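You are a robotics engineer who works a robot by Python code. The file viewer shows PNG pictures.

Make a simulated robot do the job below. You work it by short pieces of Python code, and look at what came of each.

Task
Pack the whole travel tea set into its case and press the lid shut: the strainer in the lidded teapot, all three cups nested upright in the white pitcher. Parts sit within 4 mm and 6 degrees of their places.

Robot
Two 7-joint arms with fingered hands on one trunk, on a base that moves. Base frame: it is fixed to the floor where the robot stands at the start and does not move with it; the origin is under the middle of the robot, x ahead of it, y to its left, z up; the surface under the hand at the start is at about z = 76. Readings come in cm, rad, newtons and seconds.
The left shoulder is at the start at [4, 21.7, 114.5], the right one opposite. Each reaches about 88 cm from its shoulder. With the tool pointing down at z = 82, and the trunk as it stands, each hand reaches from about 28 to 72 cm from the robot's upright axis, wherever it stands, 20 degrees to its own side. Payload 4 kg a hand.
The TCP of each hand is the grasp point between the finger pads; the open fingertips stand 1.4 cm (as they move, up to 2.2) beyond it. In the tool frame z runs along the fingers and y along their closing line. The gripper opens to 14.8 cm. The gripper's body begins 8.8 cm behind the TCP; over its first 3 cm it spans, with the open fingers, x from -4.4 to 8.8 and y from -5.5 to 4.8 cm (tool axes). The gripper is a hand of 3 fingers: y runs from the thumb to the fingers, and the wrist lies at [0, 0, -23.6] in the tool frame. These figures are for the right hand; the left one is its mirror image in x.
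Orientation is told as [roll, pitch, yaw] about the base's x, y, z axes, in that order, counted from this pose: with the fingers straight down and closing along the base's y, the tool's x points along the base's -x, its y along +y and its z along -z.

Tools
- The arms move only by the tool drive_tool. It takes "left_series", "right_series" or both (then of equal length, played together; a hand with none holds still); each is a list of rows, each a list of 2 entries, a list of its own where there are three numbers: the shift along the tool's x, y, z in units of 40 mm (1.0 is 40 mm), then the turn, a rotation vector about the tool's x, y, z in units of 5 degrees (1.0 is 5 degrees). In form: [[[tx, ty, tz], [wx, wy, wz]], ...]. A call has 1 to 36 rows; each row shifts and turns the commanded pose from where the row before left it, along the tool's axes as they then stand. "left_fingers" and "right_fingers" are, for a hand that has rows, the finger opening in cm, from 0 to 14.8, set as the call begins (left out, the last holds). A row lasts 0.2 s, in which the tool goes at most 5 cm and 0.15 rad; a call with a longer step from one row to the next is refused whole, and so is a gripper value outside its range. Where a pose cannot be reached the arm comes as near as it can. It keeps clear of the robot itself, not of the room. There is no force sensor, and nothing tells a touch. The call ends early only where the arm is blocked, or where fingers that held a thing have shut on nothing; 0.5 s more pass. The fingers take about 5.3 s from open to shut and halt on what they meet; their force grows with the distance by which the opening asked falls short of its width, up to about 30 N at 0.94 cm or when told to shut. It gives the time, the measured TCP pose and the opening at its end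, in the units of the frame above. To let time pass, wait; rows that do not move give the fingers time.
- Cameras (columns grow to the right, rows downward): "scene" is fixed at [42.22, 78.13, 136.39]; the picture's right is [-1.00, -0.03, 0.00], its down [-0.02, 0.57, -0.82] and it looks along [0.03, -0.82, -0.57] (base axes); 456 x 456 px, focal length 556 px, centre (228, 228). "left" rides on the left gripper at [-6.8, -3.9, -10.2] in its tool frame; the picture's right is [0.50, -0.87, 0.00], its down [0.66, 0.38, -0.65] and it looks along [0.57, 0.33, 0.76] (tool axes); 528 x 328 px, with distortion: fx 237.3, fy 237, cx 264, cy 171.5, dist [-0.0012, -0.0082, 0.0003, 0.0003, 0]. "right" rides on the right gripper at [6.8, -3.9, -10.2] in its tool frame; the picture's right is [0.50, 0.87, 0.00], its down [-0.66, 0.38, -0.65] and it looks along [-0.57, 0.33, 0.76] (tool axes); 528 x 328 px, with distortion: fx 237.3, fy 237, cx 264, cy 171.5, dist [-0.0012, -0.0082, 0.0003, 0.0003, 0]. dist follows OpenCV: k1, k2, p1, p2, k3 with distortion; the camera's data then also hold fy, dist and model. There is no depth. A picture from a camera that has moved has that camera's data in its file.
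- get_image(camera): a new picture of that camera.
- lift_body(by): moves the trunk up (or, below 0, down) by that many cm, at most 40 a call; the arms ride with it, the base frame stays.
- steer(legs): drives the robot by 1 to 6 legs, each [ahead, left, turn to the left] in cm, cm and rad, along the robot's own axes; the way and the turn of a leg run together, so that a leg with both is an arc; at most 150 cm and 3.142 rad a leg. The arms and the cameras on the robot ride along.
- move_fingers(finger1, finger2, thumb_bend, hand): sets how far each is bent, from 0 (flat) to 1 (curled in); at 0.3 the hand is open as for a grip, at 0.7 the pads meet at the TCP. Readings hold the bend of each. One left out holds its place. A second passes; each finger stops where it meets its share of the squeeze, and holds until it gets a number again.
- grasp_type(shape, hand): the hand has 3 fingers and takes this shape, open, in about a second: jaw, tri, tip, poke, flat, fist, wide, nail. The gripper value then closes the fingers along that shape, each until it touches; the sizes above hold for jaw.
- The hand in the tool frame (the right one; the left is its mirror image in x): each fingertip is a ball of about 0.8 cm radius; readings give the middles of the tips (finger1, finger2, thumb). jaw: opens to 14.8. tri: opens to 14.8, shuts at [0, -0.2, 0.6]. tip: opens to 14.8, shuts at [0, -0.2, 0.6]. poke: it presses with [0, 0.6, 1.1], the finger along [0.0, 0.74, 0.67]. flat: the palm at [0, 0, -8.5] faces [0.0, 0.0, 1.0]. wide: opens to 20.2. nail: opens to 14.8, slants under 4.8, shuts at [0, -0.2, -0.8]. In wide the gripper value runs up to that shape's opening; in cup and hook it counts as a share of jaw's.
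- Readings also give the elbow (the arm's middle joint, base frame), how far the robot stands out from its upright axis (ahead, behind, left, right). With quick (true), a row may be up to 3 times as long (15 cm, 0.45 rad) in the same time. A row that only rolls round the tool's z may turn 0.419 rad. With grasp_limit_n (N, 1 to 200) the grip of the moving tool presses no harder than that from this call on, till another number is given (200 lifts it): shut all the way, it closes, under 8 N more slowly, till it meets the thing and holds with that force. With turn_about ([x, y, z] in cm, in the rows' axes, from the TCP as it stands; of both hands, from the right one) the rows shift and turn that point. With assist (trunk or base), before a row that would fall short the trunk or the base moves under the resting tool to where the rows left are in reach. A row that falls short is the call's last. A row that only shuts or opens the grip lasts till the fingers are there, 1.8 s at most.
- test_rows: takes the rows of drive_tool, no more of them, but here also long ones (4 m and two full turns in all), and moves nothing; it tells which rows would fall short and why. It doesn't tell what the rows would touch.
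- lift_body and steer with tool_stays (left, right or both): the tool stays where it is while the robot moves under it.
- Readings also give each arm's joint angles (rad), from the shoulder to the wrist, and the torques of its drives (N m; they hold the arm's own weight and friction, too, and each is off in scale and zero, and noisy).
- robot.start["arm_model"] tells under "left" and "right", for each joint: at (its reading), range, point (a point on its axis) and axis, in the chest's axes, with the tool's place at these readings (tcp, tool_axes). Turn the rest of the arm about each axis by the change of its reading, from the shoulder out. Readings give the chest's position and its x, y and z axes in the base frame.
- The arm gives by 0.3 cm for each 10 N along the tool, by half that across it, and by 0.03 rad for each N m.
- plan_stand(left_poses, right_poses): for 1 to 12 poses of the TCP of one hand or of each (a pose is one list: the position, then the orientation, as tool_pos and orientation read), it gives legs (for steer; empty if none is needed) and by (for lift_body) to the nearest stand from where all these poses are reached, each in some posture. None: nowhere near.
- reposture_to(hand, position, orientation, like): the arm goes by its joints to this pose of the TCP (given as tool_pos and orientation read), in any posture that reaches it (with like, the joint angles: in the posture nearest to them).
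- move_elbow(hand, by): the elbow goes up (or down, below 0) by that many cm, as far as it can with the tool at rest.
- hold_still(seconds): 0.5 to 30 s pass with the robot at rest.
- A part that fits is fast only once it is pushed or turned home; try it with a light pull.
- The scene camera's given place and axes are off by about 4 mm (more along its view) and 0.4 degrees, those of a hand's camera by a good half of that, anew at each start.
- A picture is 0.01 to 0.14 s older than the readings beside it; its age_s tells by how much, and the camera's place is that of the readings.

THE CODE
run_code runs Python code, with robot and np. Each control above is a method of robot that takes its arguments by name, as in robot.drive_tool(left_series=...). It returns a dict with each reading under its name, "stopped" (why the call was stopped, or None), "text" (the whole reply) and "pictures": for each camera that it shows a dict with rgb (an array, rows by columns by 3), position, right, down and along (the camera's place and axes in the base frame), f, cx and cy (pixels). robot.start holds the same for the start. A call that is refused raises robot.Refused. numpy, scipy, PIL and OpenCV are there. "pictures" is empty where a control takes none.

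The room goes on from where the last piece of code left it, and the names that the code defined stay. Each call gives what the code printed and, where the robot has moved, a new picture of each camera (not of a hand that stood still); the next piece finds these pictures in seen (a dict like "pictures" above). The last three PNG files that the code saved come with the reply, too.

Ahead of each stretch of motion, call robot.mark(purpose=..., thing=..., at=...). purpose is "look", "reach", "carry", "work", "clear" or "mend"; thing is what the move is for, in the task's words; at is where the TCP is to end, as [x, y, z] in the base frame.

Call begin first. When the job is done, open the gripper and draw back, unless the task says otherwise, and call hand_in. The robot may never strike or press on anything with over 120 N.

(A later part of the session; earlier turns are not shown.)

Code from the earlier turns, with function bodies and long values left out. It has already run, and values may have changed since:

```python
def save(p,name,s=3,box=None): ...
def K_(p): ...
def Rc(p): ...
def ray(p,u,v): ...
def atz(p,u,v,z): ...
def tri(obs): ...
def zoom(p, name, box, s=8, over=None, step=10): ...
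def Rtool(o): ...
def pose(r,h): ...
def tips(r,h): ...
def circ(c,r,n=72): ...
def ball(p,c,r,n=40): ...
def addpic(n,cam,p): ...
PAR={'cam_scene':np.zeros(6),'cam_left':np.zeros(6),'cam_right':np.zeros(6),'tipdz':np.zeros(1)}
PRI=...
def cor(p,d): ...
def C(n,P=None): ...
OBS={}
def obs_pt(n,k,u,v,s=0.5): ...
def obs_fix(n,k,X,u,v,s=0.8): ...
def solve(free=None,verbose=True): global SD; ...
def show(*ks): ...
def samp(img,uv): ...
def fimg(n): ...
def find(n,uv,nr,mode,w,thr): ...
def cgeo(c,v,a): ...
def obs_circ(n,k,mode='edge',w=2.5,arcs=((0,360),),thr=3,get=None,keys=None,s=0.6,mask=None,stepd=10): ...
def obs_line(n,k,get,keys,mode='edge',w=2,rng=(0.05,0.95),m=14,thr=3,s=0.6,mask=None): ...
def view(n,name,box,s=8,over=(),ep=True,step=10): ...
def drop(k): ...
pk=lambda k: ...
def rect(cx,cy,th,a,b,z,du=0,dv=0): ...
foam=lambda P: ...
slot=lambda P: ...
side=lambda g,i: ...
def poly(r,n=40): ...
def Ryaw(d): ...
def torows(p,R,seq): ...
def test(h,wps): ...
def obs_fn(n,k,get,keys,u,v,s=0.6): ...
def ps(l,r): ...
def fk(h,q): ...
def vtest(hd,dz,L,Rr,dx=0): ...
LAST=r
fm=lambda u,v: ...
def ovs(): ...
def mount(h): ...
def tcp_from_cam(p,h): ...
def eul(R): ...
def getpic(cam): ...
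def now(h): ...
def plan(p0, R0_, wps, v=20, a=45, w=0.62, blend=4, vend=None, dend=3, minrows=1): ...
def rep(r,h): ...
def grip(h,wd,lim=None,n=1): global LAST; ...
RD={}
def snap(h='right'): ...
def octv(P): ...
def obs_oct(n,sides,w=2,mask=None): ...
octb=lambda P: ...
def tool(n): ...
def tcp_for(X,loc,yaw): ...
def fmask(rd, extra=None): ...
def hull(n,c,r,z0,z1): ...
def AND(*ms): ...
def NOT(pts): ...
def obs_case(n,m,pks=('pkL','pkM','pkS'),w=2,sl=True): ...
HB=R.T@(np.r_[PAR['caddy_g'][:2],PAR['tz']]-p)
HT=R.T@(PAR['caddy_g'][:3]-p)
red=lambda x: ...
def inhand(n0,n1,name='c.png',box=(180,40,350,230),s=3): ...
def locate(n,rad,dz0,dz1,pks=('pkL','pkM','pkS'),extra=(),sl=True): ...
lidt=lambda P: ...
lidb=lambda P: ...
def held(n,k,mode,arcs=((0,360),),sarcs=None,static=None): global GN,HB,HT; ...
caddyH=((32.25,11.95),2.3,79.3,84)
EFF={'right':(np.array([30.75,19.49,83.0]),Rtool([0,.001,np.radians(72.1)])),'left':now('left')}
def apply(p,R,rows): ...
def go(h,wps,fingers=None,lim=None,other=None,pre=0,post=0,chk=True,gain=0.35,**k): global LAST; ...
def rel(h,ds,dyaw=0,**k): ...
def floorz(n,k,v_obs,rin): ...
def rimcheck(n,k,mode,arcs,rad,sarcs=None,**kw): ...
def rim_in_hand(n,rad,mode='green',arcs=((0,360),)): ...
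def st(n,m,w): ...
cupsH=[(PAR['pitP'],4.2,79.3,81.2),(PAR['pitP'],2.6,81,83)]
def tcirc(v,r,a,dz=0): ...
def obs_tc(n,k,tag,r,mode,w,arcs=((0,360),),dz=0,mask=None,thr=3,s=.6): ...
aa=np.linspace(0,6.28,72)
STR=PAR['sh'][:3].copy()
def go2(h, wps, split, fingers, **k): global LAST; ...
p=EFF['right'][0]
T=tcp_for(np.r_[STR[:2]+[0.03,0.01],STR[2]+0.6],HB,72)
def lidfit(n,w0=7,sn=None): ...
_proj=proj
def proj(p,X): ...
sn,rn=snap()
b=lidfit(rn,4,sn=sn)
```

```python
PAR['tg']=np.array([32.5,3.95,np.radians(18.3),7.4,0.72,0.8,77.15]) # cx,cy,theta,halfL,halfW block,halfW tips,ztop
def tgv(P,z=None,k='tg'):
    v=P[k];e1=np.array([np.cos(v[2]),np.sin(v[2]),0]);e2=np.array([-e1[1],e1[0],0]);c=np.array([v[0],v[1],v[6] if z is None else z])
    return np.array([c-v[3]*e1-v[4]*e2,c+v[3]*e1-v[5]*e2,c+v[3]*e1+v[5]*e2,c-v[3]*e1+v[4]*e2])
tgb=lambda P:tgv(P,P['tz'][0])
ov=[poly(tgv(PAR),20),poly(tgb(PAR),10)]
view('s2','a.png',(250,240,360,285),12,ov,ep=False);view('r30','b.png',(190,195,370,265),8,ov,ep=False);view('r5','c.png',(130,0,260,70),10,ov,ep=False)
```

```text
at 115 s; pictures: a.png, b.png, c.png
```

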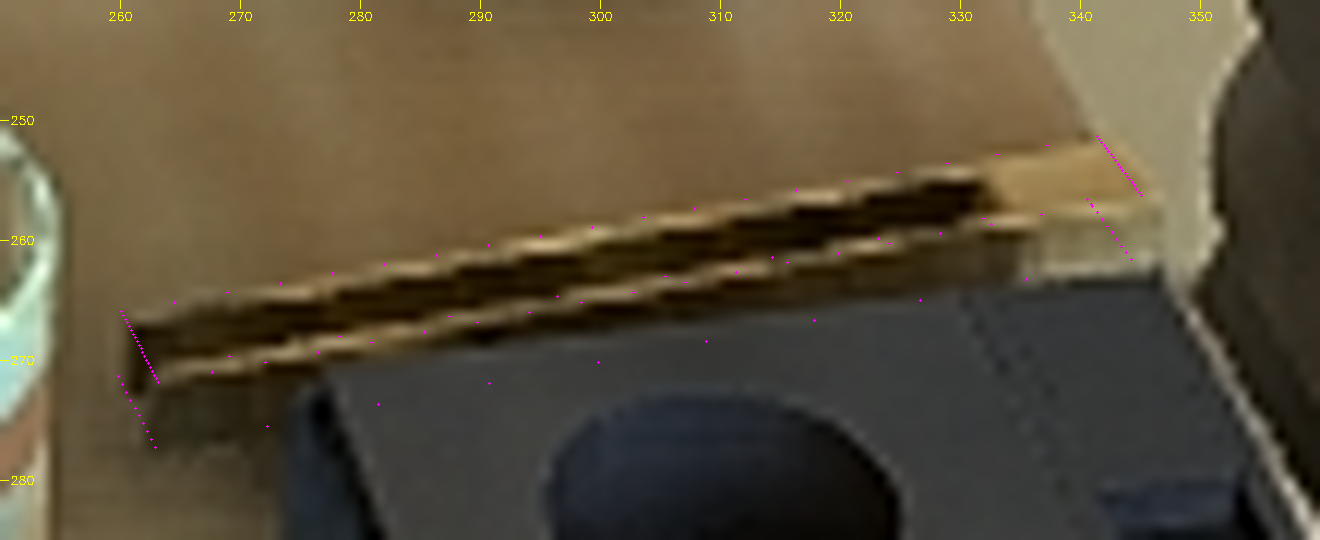

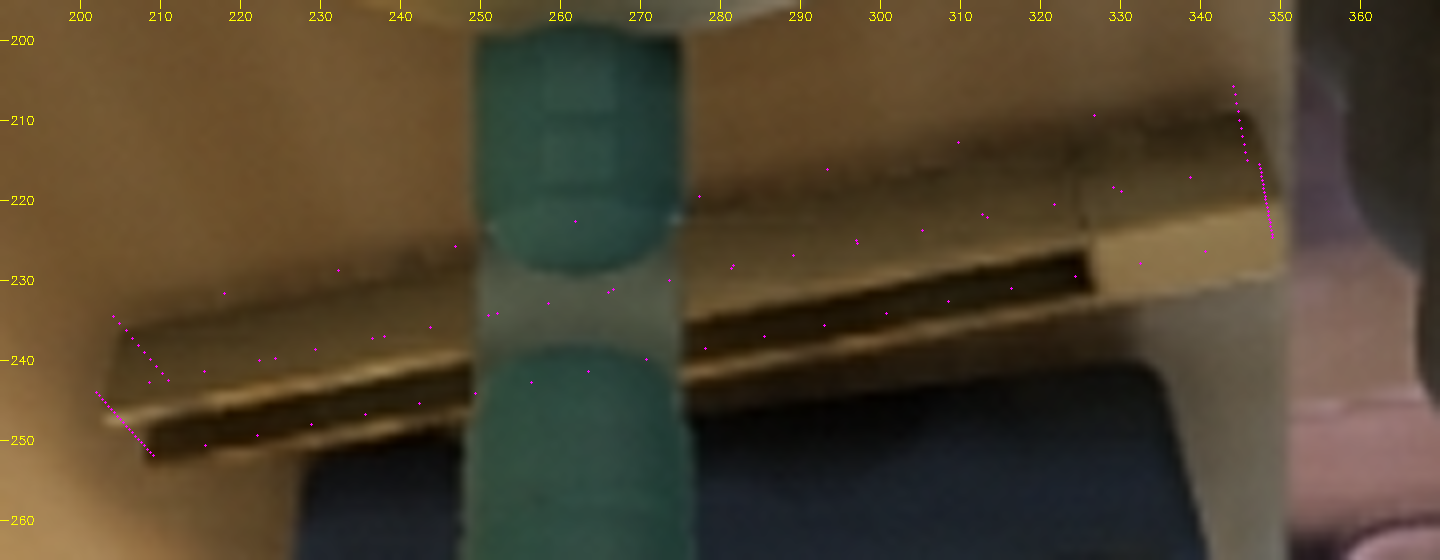

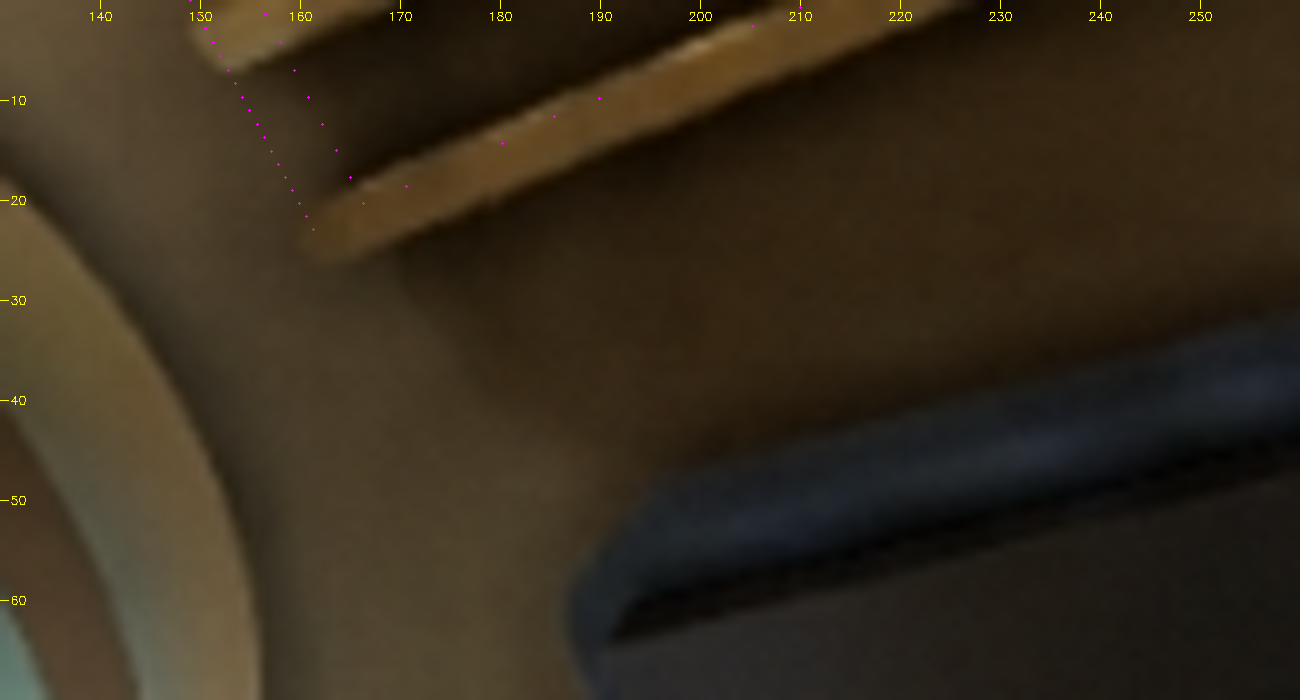

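```python
for n,L in(('s2',((0,341.8,251.7),(3,346.8,257),(1,260.5,266.6),(2,262.3,272.8))),('r30',((0,349.5,220.3),(3,350.7,229),(1,202.7,247),(2,208,254))),('r5',((2,161.5,26.7),))):
    for i,u,v in L: obs_fn(n,'tg%d'%i,lambda P,i=i:tgv(P)[i],['tg'],u,v)
solve(['tg']);show('tg','case','slot');print(np.degrees(PAR['tg'][2]),np.degrees(PAR['case'][2]))
def uv_case(X):
    th=PAR['case'][2];d=np.array(X)[...,:2]-PAR['case'][:2];return np.stack([d@[np.cos(th),np.sin(th)],d@[-np.sin(th),np.cos(th)]],-1)
print(uv_case(tgv(PAR)),uv_case(PAR['pkM']),uv_case(PAR['pkS']))
def balls(n,dz=0):
    i=int(n[1:]);p,R=tool('r%d'%i);return [ball(C(n),p+R@(np.array(t)+[0,0,dz]),0.8,30) for t in RD[i]['right_fingertips']]
view('r34','a.png',(190,100,340,220),8,balls('r34'),ep=False);view('r25','b.png',(130,80,390,240),5,balls('r25'),ep=False);view('s29','c.png',(255,160,340,235),12,balls('s29'),ep=False)
```

```text
poor: {('s2', 'tg0'): 1.6}
tg [32.39  4.32  0.3   7.48  0.73  0.72 77.3 ] +- [0.02 0.04 0.   0.03 0.06 0.04 0.03]
case [29.05 19.8   0.21  5.79 12.03] +- [0. 0. 0. 0. 0.]
slot [-4.42  0.03  0.95  7.68] +- [-0.  0.  0.  0.]
17.470381709529008 12.19329142577147
[[ -7.38 -17.26]
 [  7.51 -15.88]
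 [  7.38 -14.43]
 [ -7.52 -15.81]] [ 1.39 -0.79] [ 1.37 -8.3 ]
at 115 s; pictures: a.png, b.png, c.png
```

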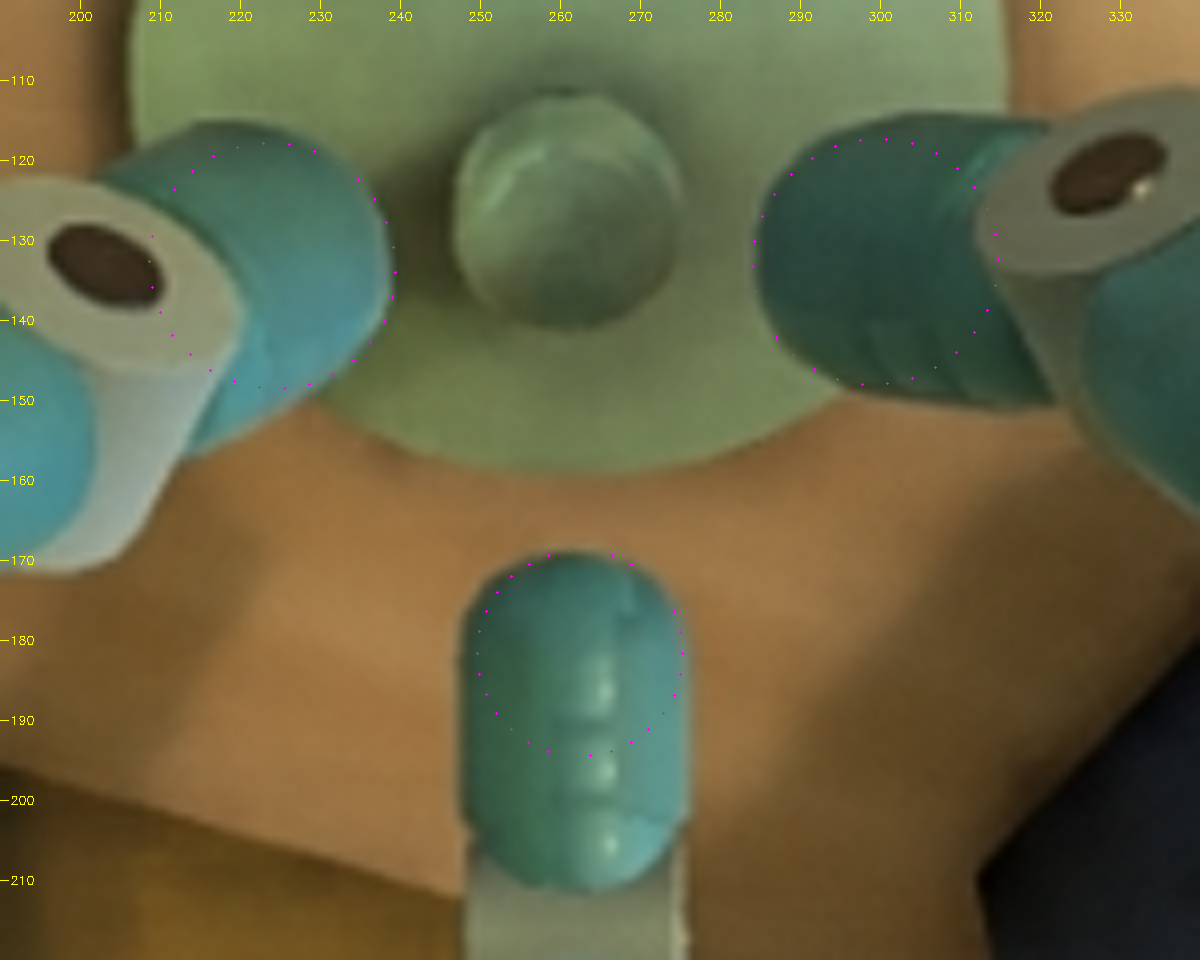

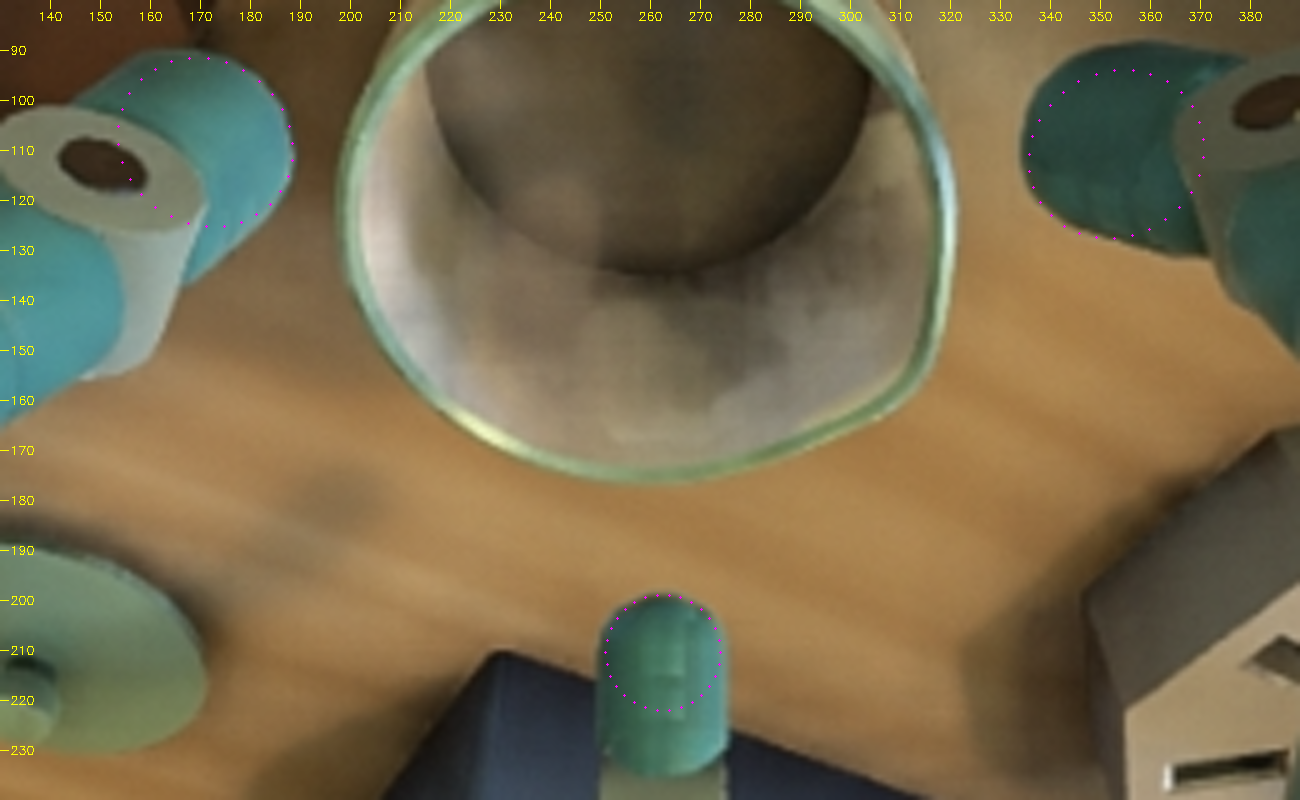

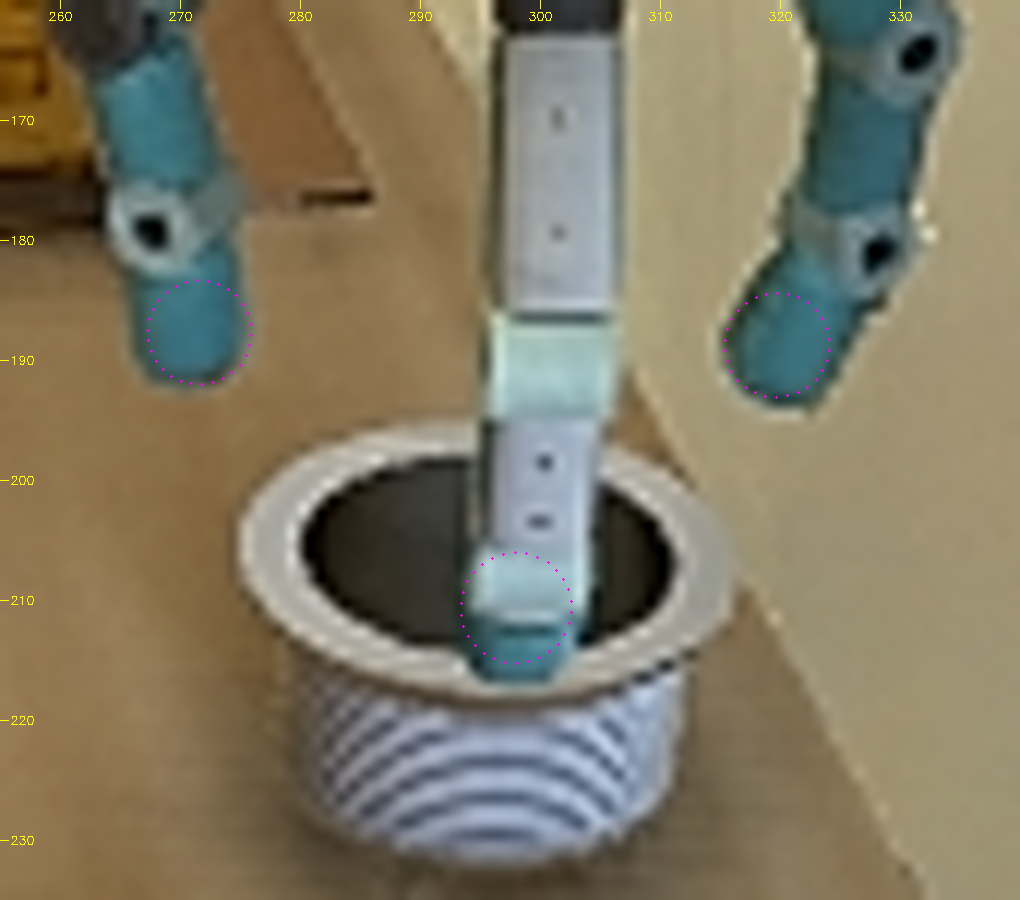

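```python
def joint(n,uv,ang,off=0.93):
    p,R=tool(n);c=C(n);a=np.radians(ang);e=R@[np.cos(a),np.sin(a),0];nn=np.cross(e,R[:,2]);nn*=np.sign(nn@(c['position']-p))
    d=ray(c,*uv);t=((p+off*nn-c['position'])@nn)/(d@nn);X=c['position']+t*d-p;return np.array([X@e,X[2]])
for n,a,b,c_ in(('r34',(203.2,133.5),(329.3,121.7),(384,151.5)),('r5',(197.5,132),(339.5,117.2),(398,149)),('r38',(223.3,142),(312.7,129),(366,157)),('r25',(150.5,113),(385.5,100),(441.5,144))):
    print(n,RD[int(n[1:])]['right_grip_width'],'DIP',joint(n,a,270),joint(n,b,30),'PIP',joint(n,c_,30,1.0))
OBS.pop(('s2','tg0'),None)
blue=lambda P:rect(*P['case'][:3],P['blue'][0],P['blue'][1],P['blue'][2])
PAR['blue']=np.array([6.15,12.38,78.85])
ov=[poly(blue(PAR)),poly(rect(*PAR['case'][:3],6.15,12.38,76.1)),poly(foam(PAR))]
view('r5','a.png',(170,0,380,120),7,ov,ep=False,step=20);view('s2','b.png',(260,250,430,420),7,ov,ep=False)
```

```text
r34 2.96 DIP [3.36 1.45] [3.95 1.06] PIP [5.11 4.13]
r5 3.97 DIP [3.6  1.53] [4.4  1.11] PIP [5.47 4.29]
r38 1.21 DIP [2.44 1.42] [3.19 1.01] PIP [4.57 4.05]
r25 8.6 DIP [5.49 1.63] [6.17 1.4 ] PIP [6.45 4.72]
at 115 s; pictures: a.png, b.png
```

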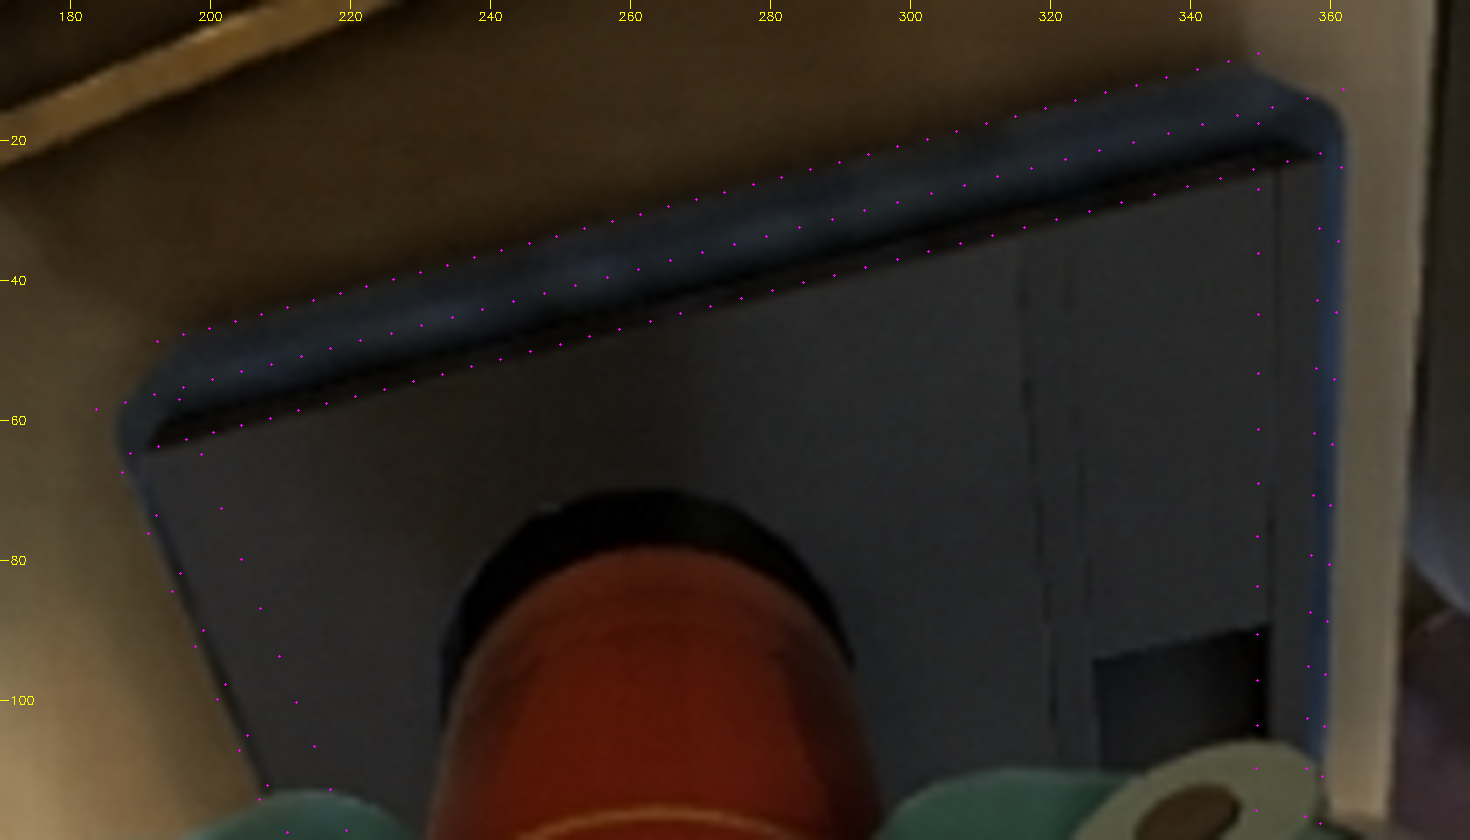

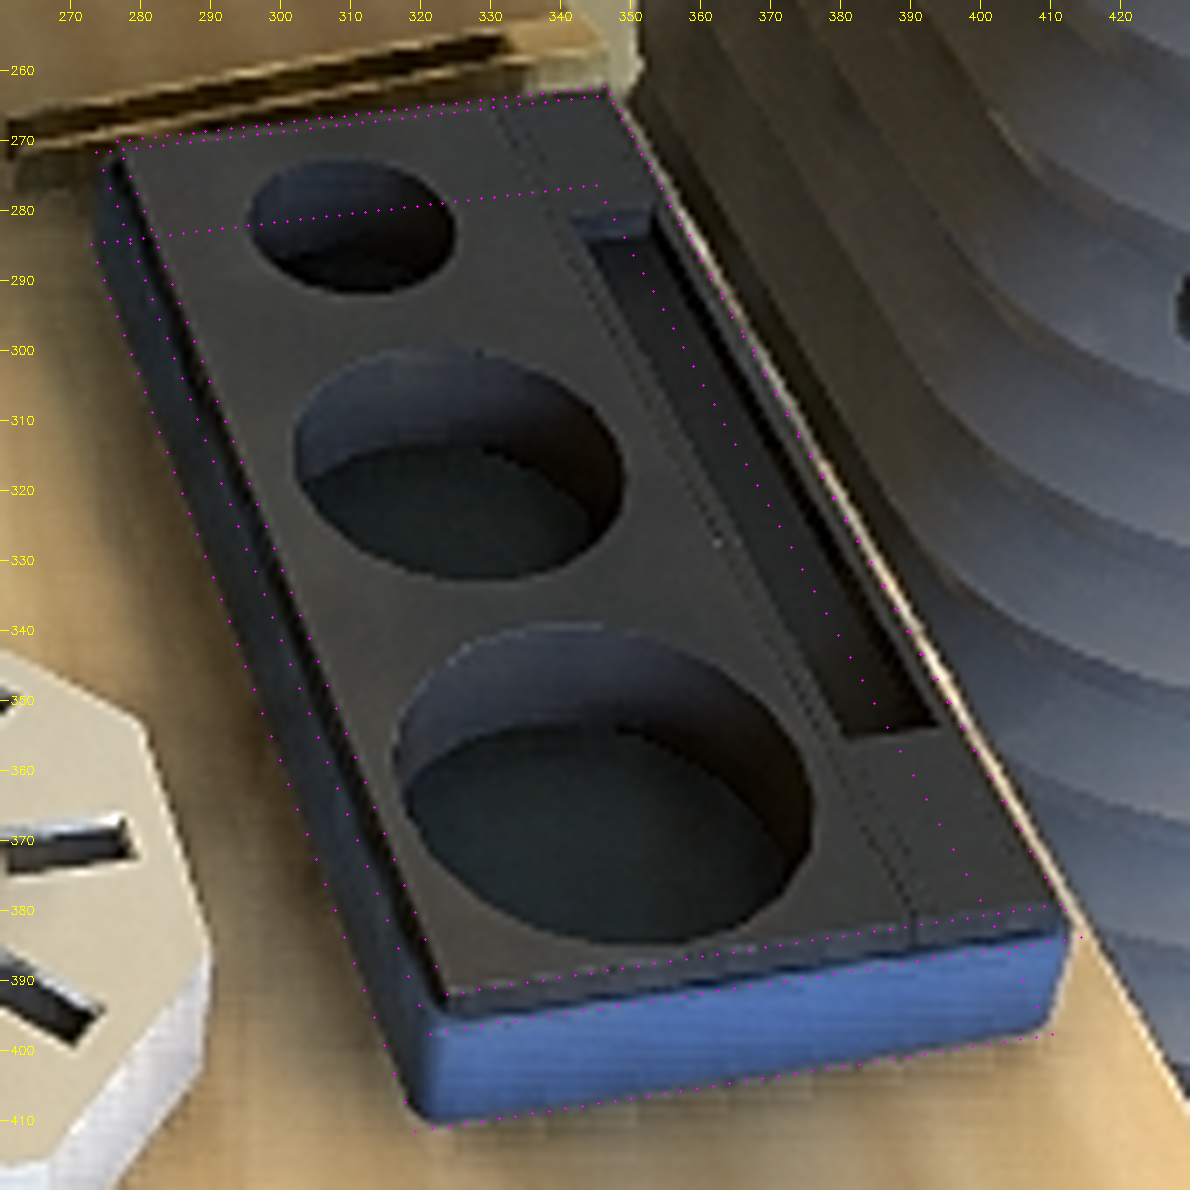

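```python
def tgtcp():
    v=PAR['tg'];e1=np.array([np.cos(v[2]),np.sin(v[2])]);e2=np.array([-e1[1],e1[0]]);return v[:2]-4.3*e1+0.55*e2,np.degrees(v[2])+120
(x,y),yw=tgtcp();print(x,y,yw)
robot.mark(purpose='clear',thing='teapot lid',at=[28.9,27.6,88])
grip('right',2.9)
p=EFF['right'][0]
robot.mark(purpose='reach',thing='tea tongs',at=[x,y,77.7])
go('right',[(p[0],p[1],89,72),(x,y,88.5,yw),(x,y,81,yw)],fingers=3.7,blend=[(2.5,4),(3,2.5)],vend=6,dend=1)
sn,rn=snap()
view(rn,'a.png',(60,0,460,300),3.5,[poly(tgv(PAR),20),poly(blue(PAR))],ep=False,step=20);view(sn,'b.png',(250,190,400,400),6,[poly(tgv(PAR),20)],ep=False)
```

```text
28.127551575966223 3.549007466748037 137.47038170952902
right t 116.4 stopped None | tcp [28.85 27.66 84.66] rp(mrad) [ 2.18 -1.77] yaw 71.89 | read [28.99, 27.55, 84.51] grip 3.0 
   tips [[2.06, 1.16, 0.62], [-2.04, 1.15, 0.63], [-0.02, -2.25, 0.58]] q [1.511, -0.33, -1.717, 1.477, -2.147, 1.724, 1.815] 
   tq [12.4, 0.49, 9.63, 1.67, -0.2, 0.05, -0.1] chest [0.33, 0.6, 114.53]
right t 119.7 stopped None | tcp [28.18  3.4  81.26] rp(mrad) [2.41 0.35] yaw 137.51 | read [28.39, 3.51, 81.17] grip 3.74 
   tips [[2.37, 1.36, 0.58], [-2.27, 1.39, 0.63], [0.03, -2.7, 0.53]] q [1.564, 0.208, -1.957, 2.327, -2.304, 1.545, 1.089] 
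   tq [11.6, 0.12, 8.14, 2.71, -0.34, -0.11, -0.07] chest [0.42, 0.41, 114.3]
   err [ 0.05 -0.15  0.26] [-2.02  1.37  0.69]
pics 39
at 120 s; pictures: scene, right, a.png, b.png
```

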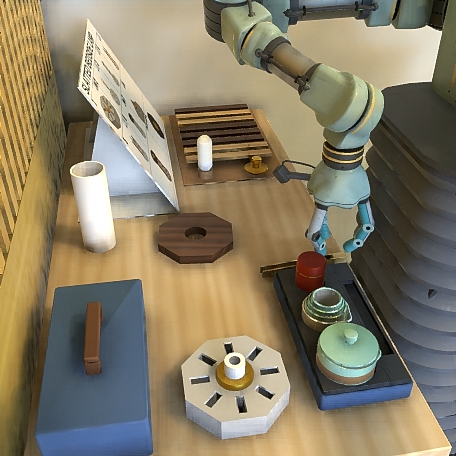

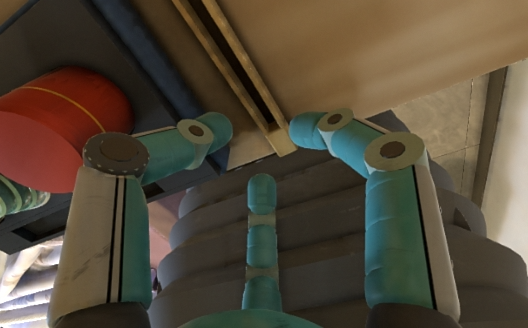

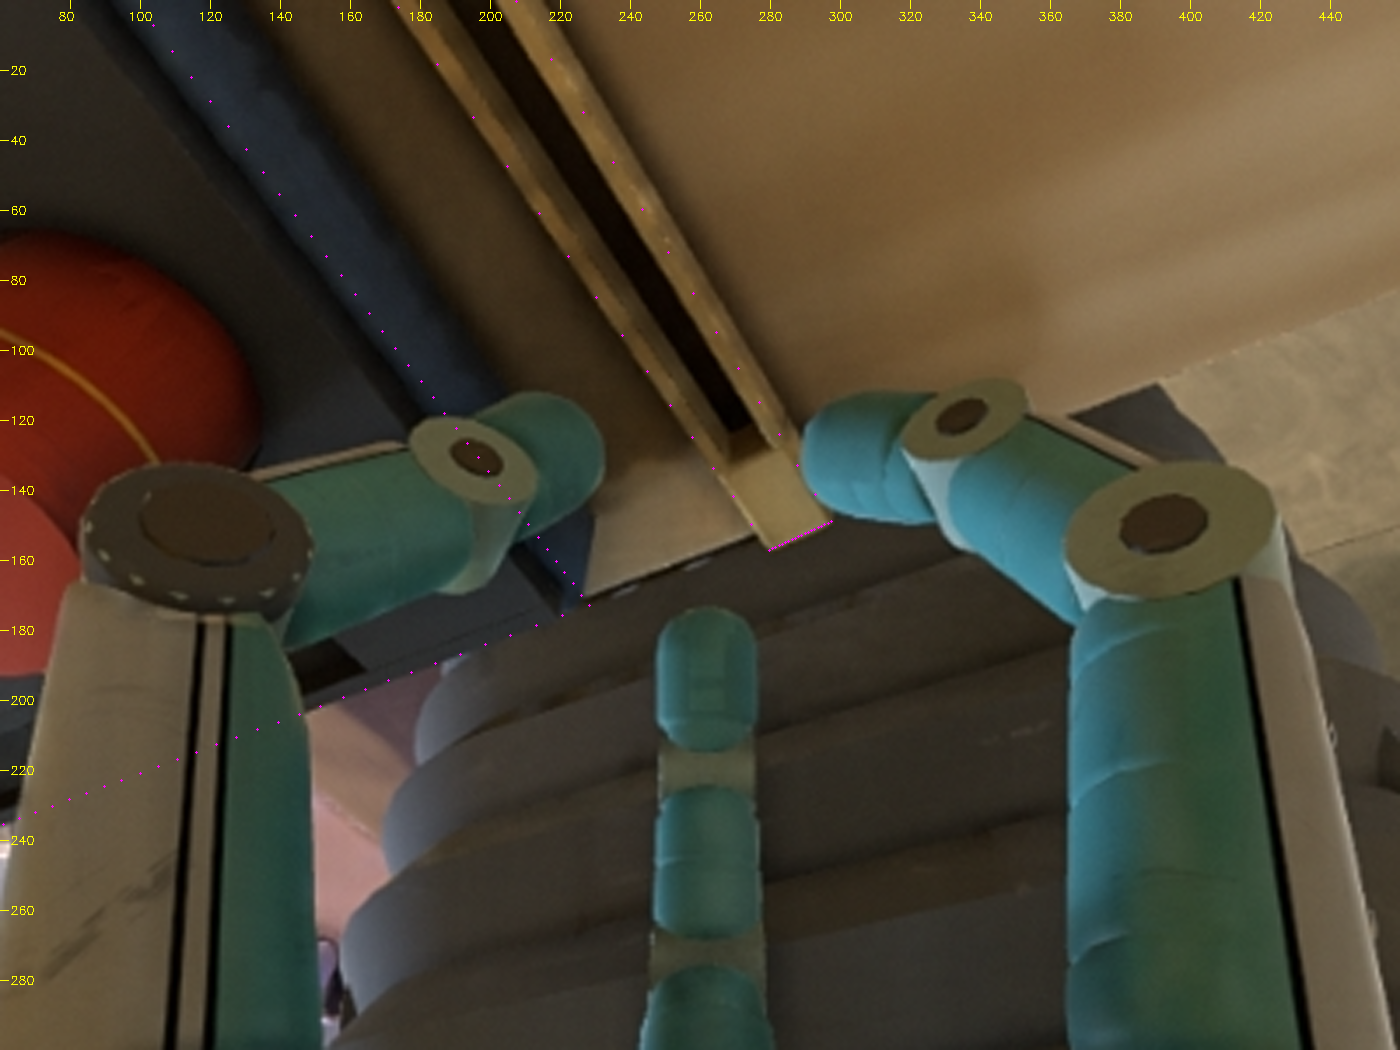

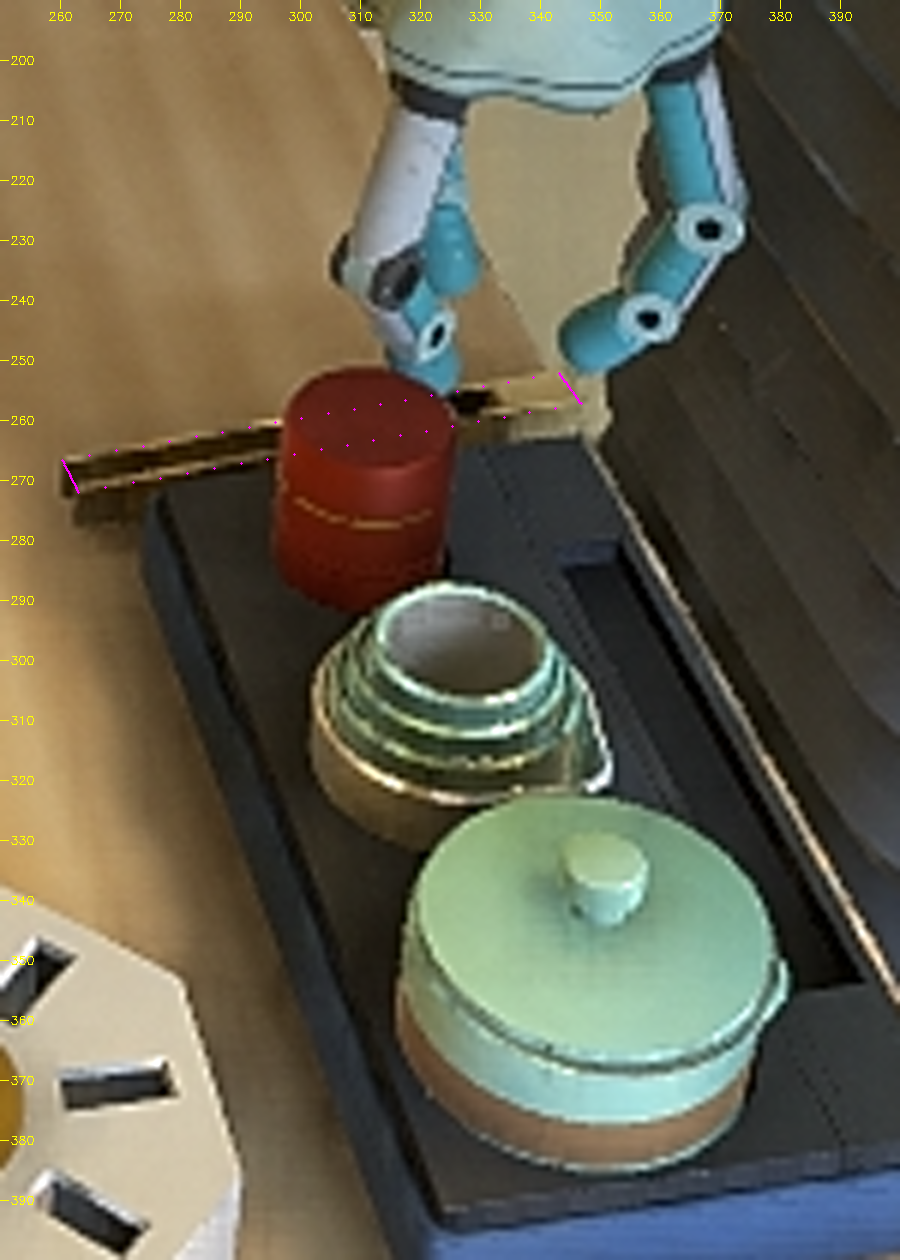

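```python
go('right',[(x,y+0.03,77.68,yw)],v=5)
grip('right',0,lim=7,n=3)
sn,rn=snap()
view(rn,'a.png',(60,0,460,300),3.5,[poly(tgv(PAR),20),poly(blue(PAR)),poly(foam(PAR))],ep=False,step=20);view(sn,'b.png',(250,190,400,300),8,[poly(tgv(PAR),20),poly(foam(PAR))],ep=False)
```

```text
right t 121.9 stopped None | tcp [27.94  3.54 77.54] rp(mrad) [2.71 1.08] yaw 137.40 | read [28.17, 3.49, 77.54] grip 3.77 
   tips [[2.37, 1.36, 0.58], [-2.27, 1.39, 0.63], [-0.03, -2.61, 0.65]] q [1.492, 0.197, -2.019, 2.278, -2.389, 1.52, 1.096] 
   tq [11.39, 0.04, 7.95, 2.53, -0.41, -0.13, -0.15] chest [0.39, 0.41, 114.3]
   err [-0.19 -0.04 -0.14] [-2.72  1.04 -1.2 ]
right t 124.0 stopped None | tcp [27.94  3.51 77.52] rp(mrad) [2.29 2.4 ] yaw 137.42 | read [28.18, 3.46, 77.51] grip 1.8 
   tips [[1.76, 1.02, 0.58], [-0.97, 0.22, 0.3], [-0.01, -1.21, 0.44]] q [1.492, 0.195, -2.021, 2.279, -2.393, 1.52, 1.098] 
   tq [11.52, 0.0, 7.94, 3.72, -0.02, -0.05, -0.1] chest [0.42, 0.42, 114.3]
pics 40
at 124 s; pictures: scene, right, a.png, b.png
```

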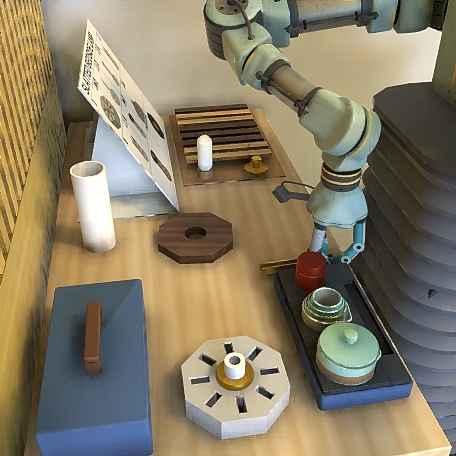

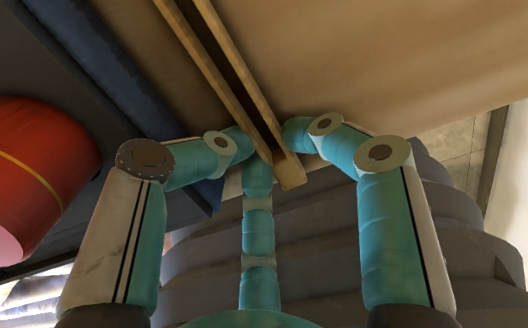

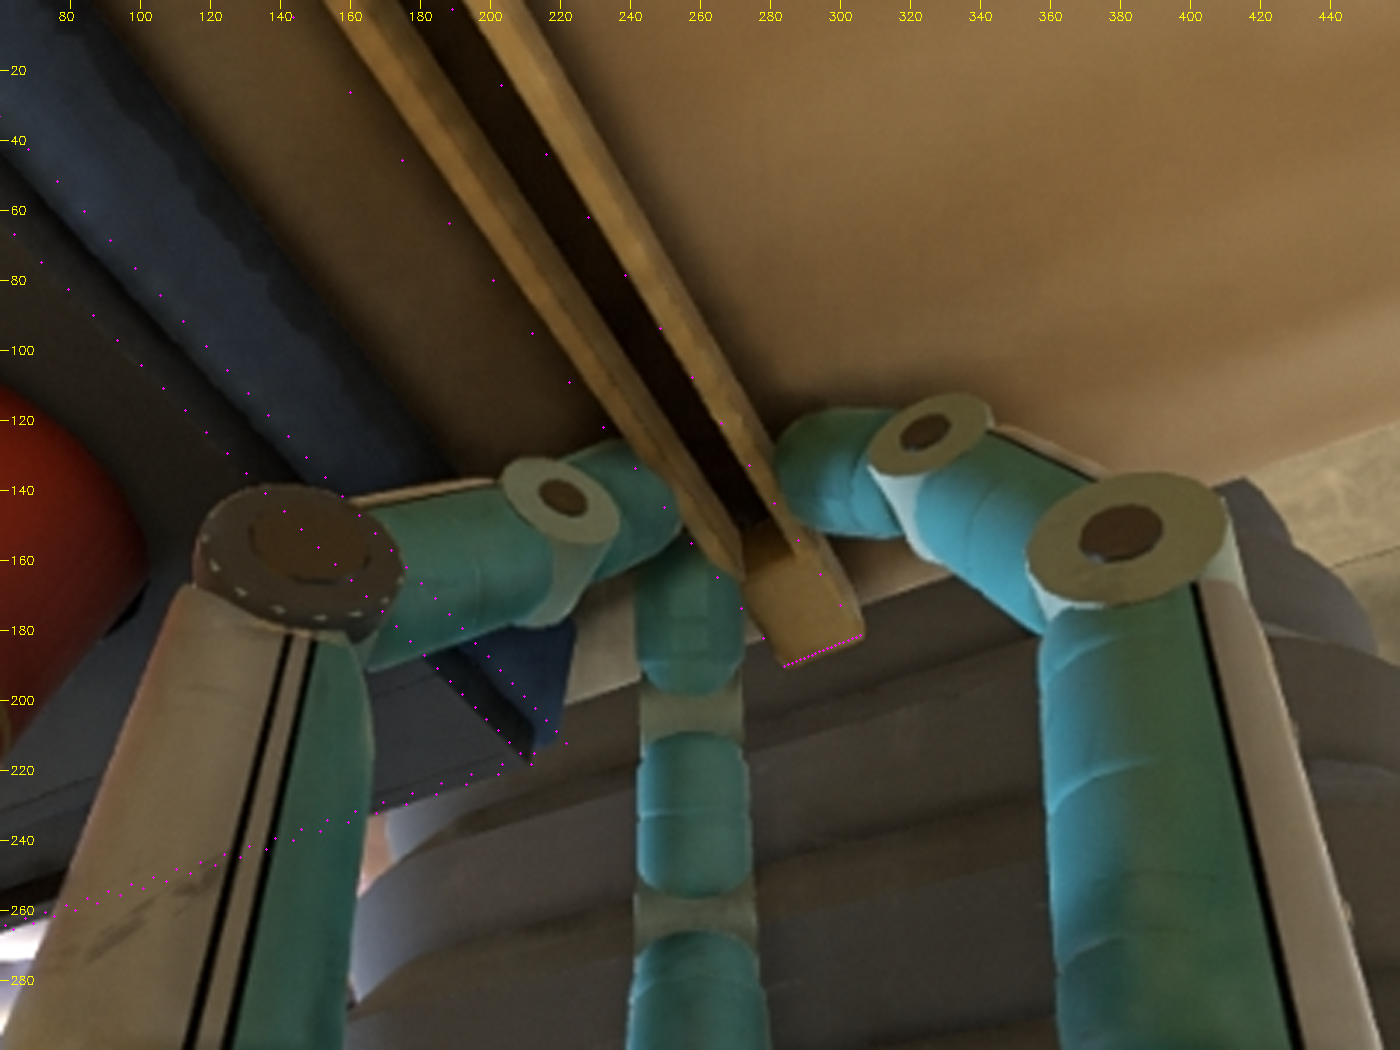

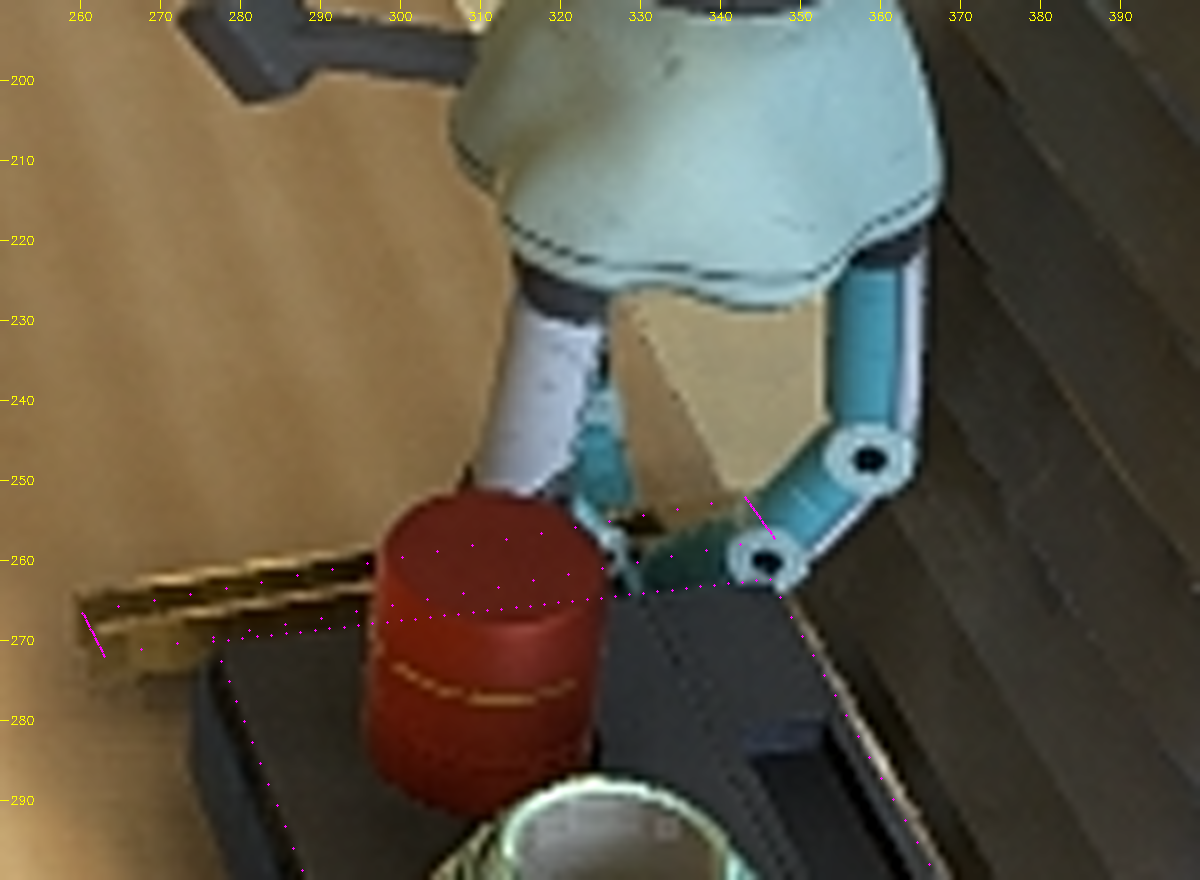

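```python
robot.mark(purpose='carry',thing='tea tongs',at=[25,15.4,80.7])
GN=rn
rel('right',[(0,0,4)],v=6)
sn,rn=snap();inhand(GN,rn,box=(140,0,330,210),s=2.6);zoom(C(sn),'b.png',(250,190,400,300),8);zoom(C(rn),'a.png',(140,0,330,210),6,step=20)
```

```text
right t 125.4 stopped None | tcp [28.12  3.54 81.51] rp(mrad) [ 1.82 -0.06] yaw 137.44 | read [28.31, 3.4, 81.45] grip 1.79 
   tips [[1.77, 1.11, 0.69], [-0.97, 0.12, 0.09], [-0.01, -1.21, 0.44]] q [1.566, 0.209, -1.944, 2.33, -2.3, 1.557, 1.084] 
   tq [12.32, 0.91, 8.7, 3.07, -0.11, -0.01, -0.14] chest [0.42, 0.42, 114.29]
   err [ 0.06 -0.03 -0.12] [-0.35  0.91 -0.14]
pics 41
at 125 s; pictures: scene, right, c.png, b.png, a.png
```

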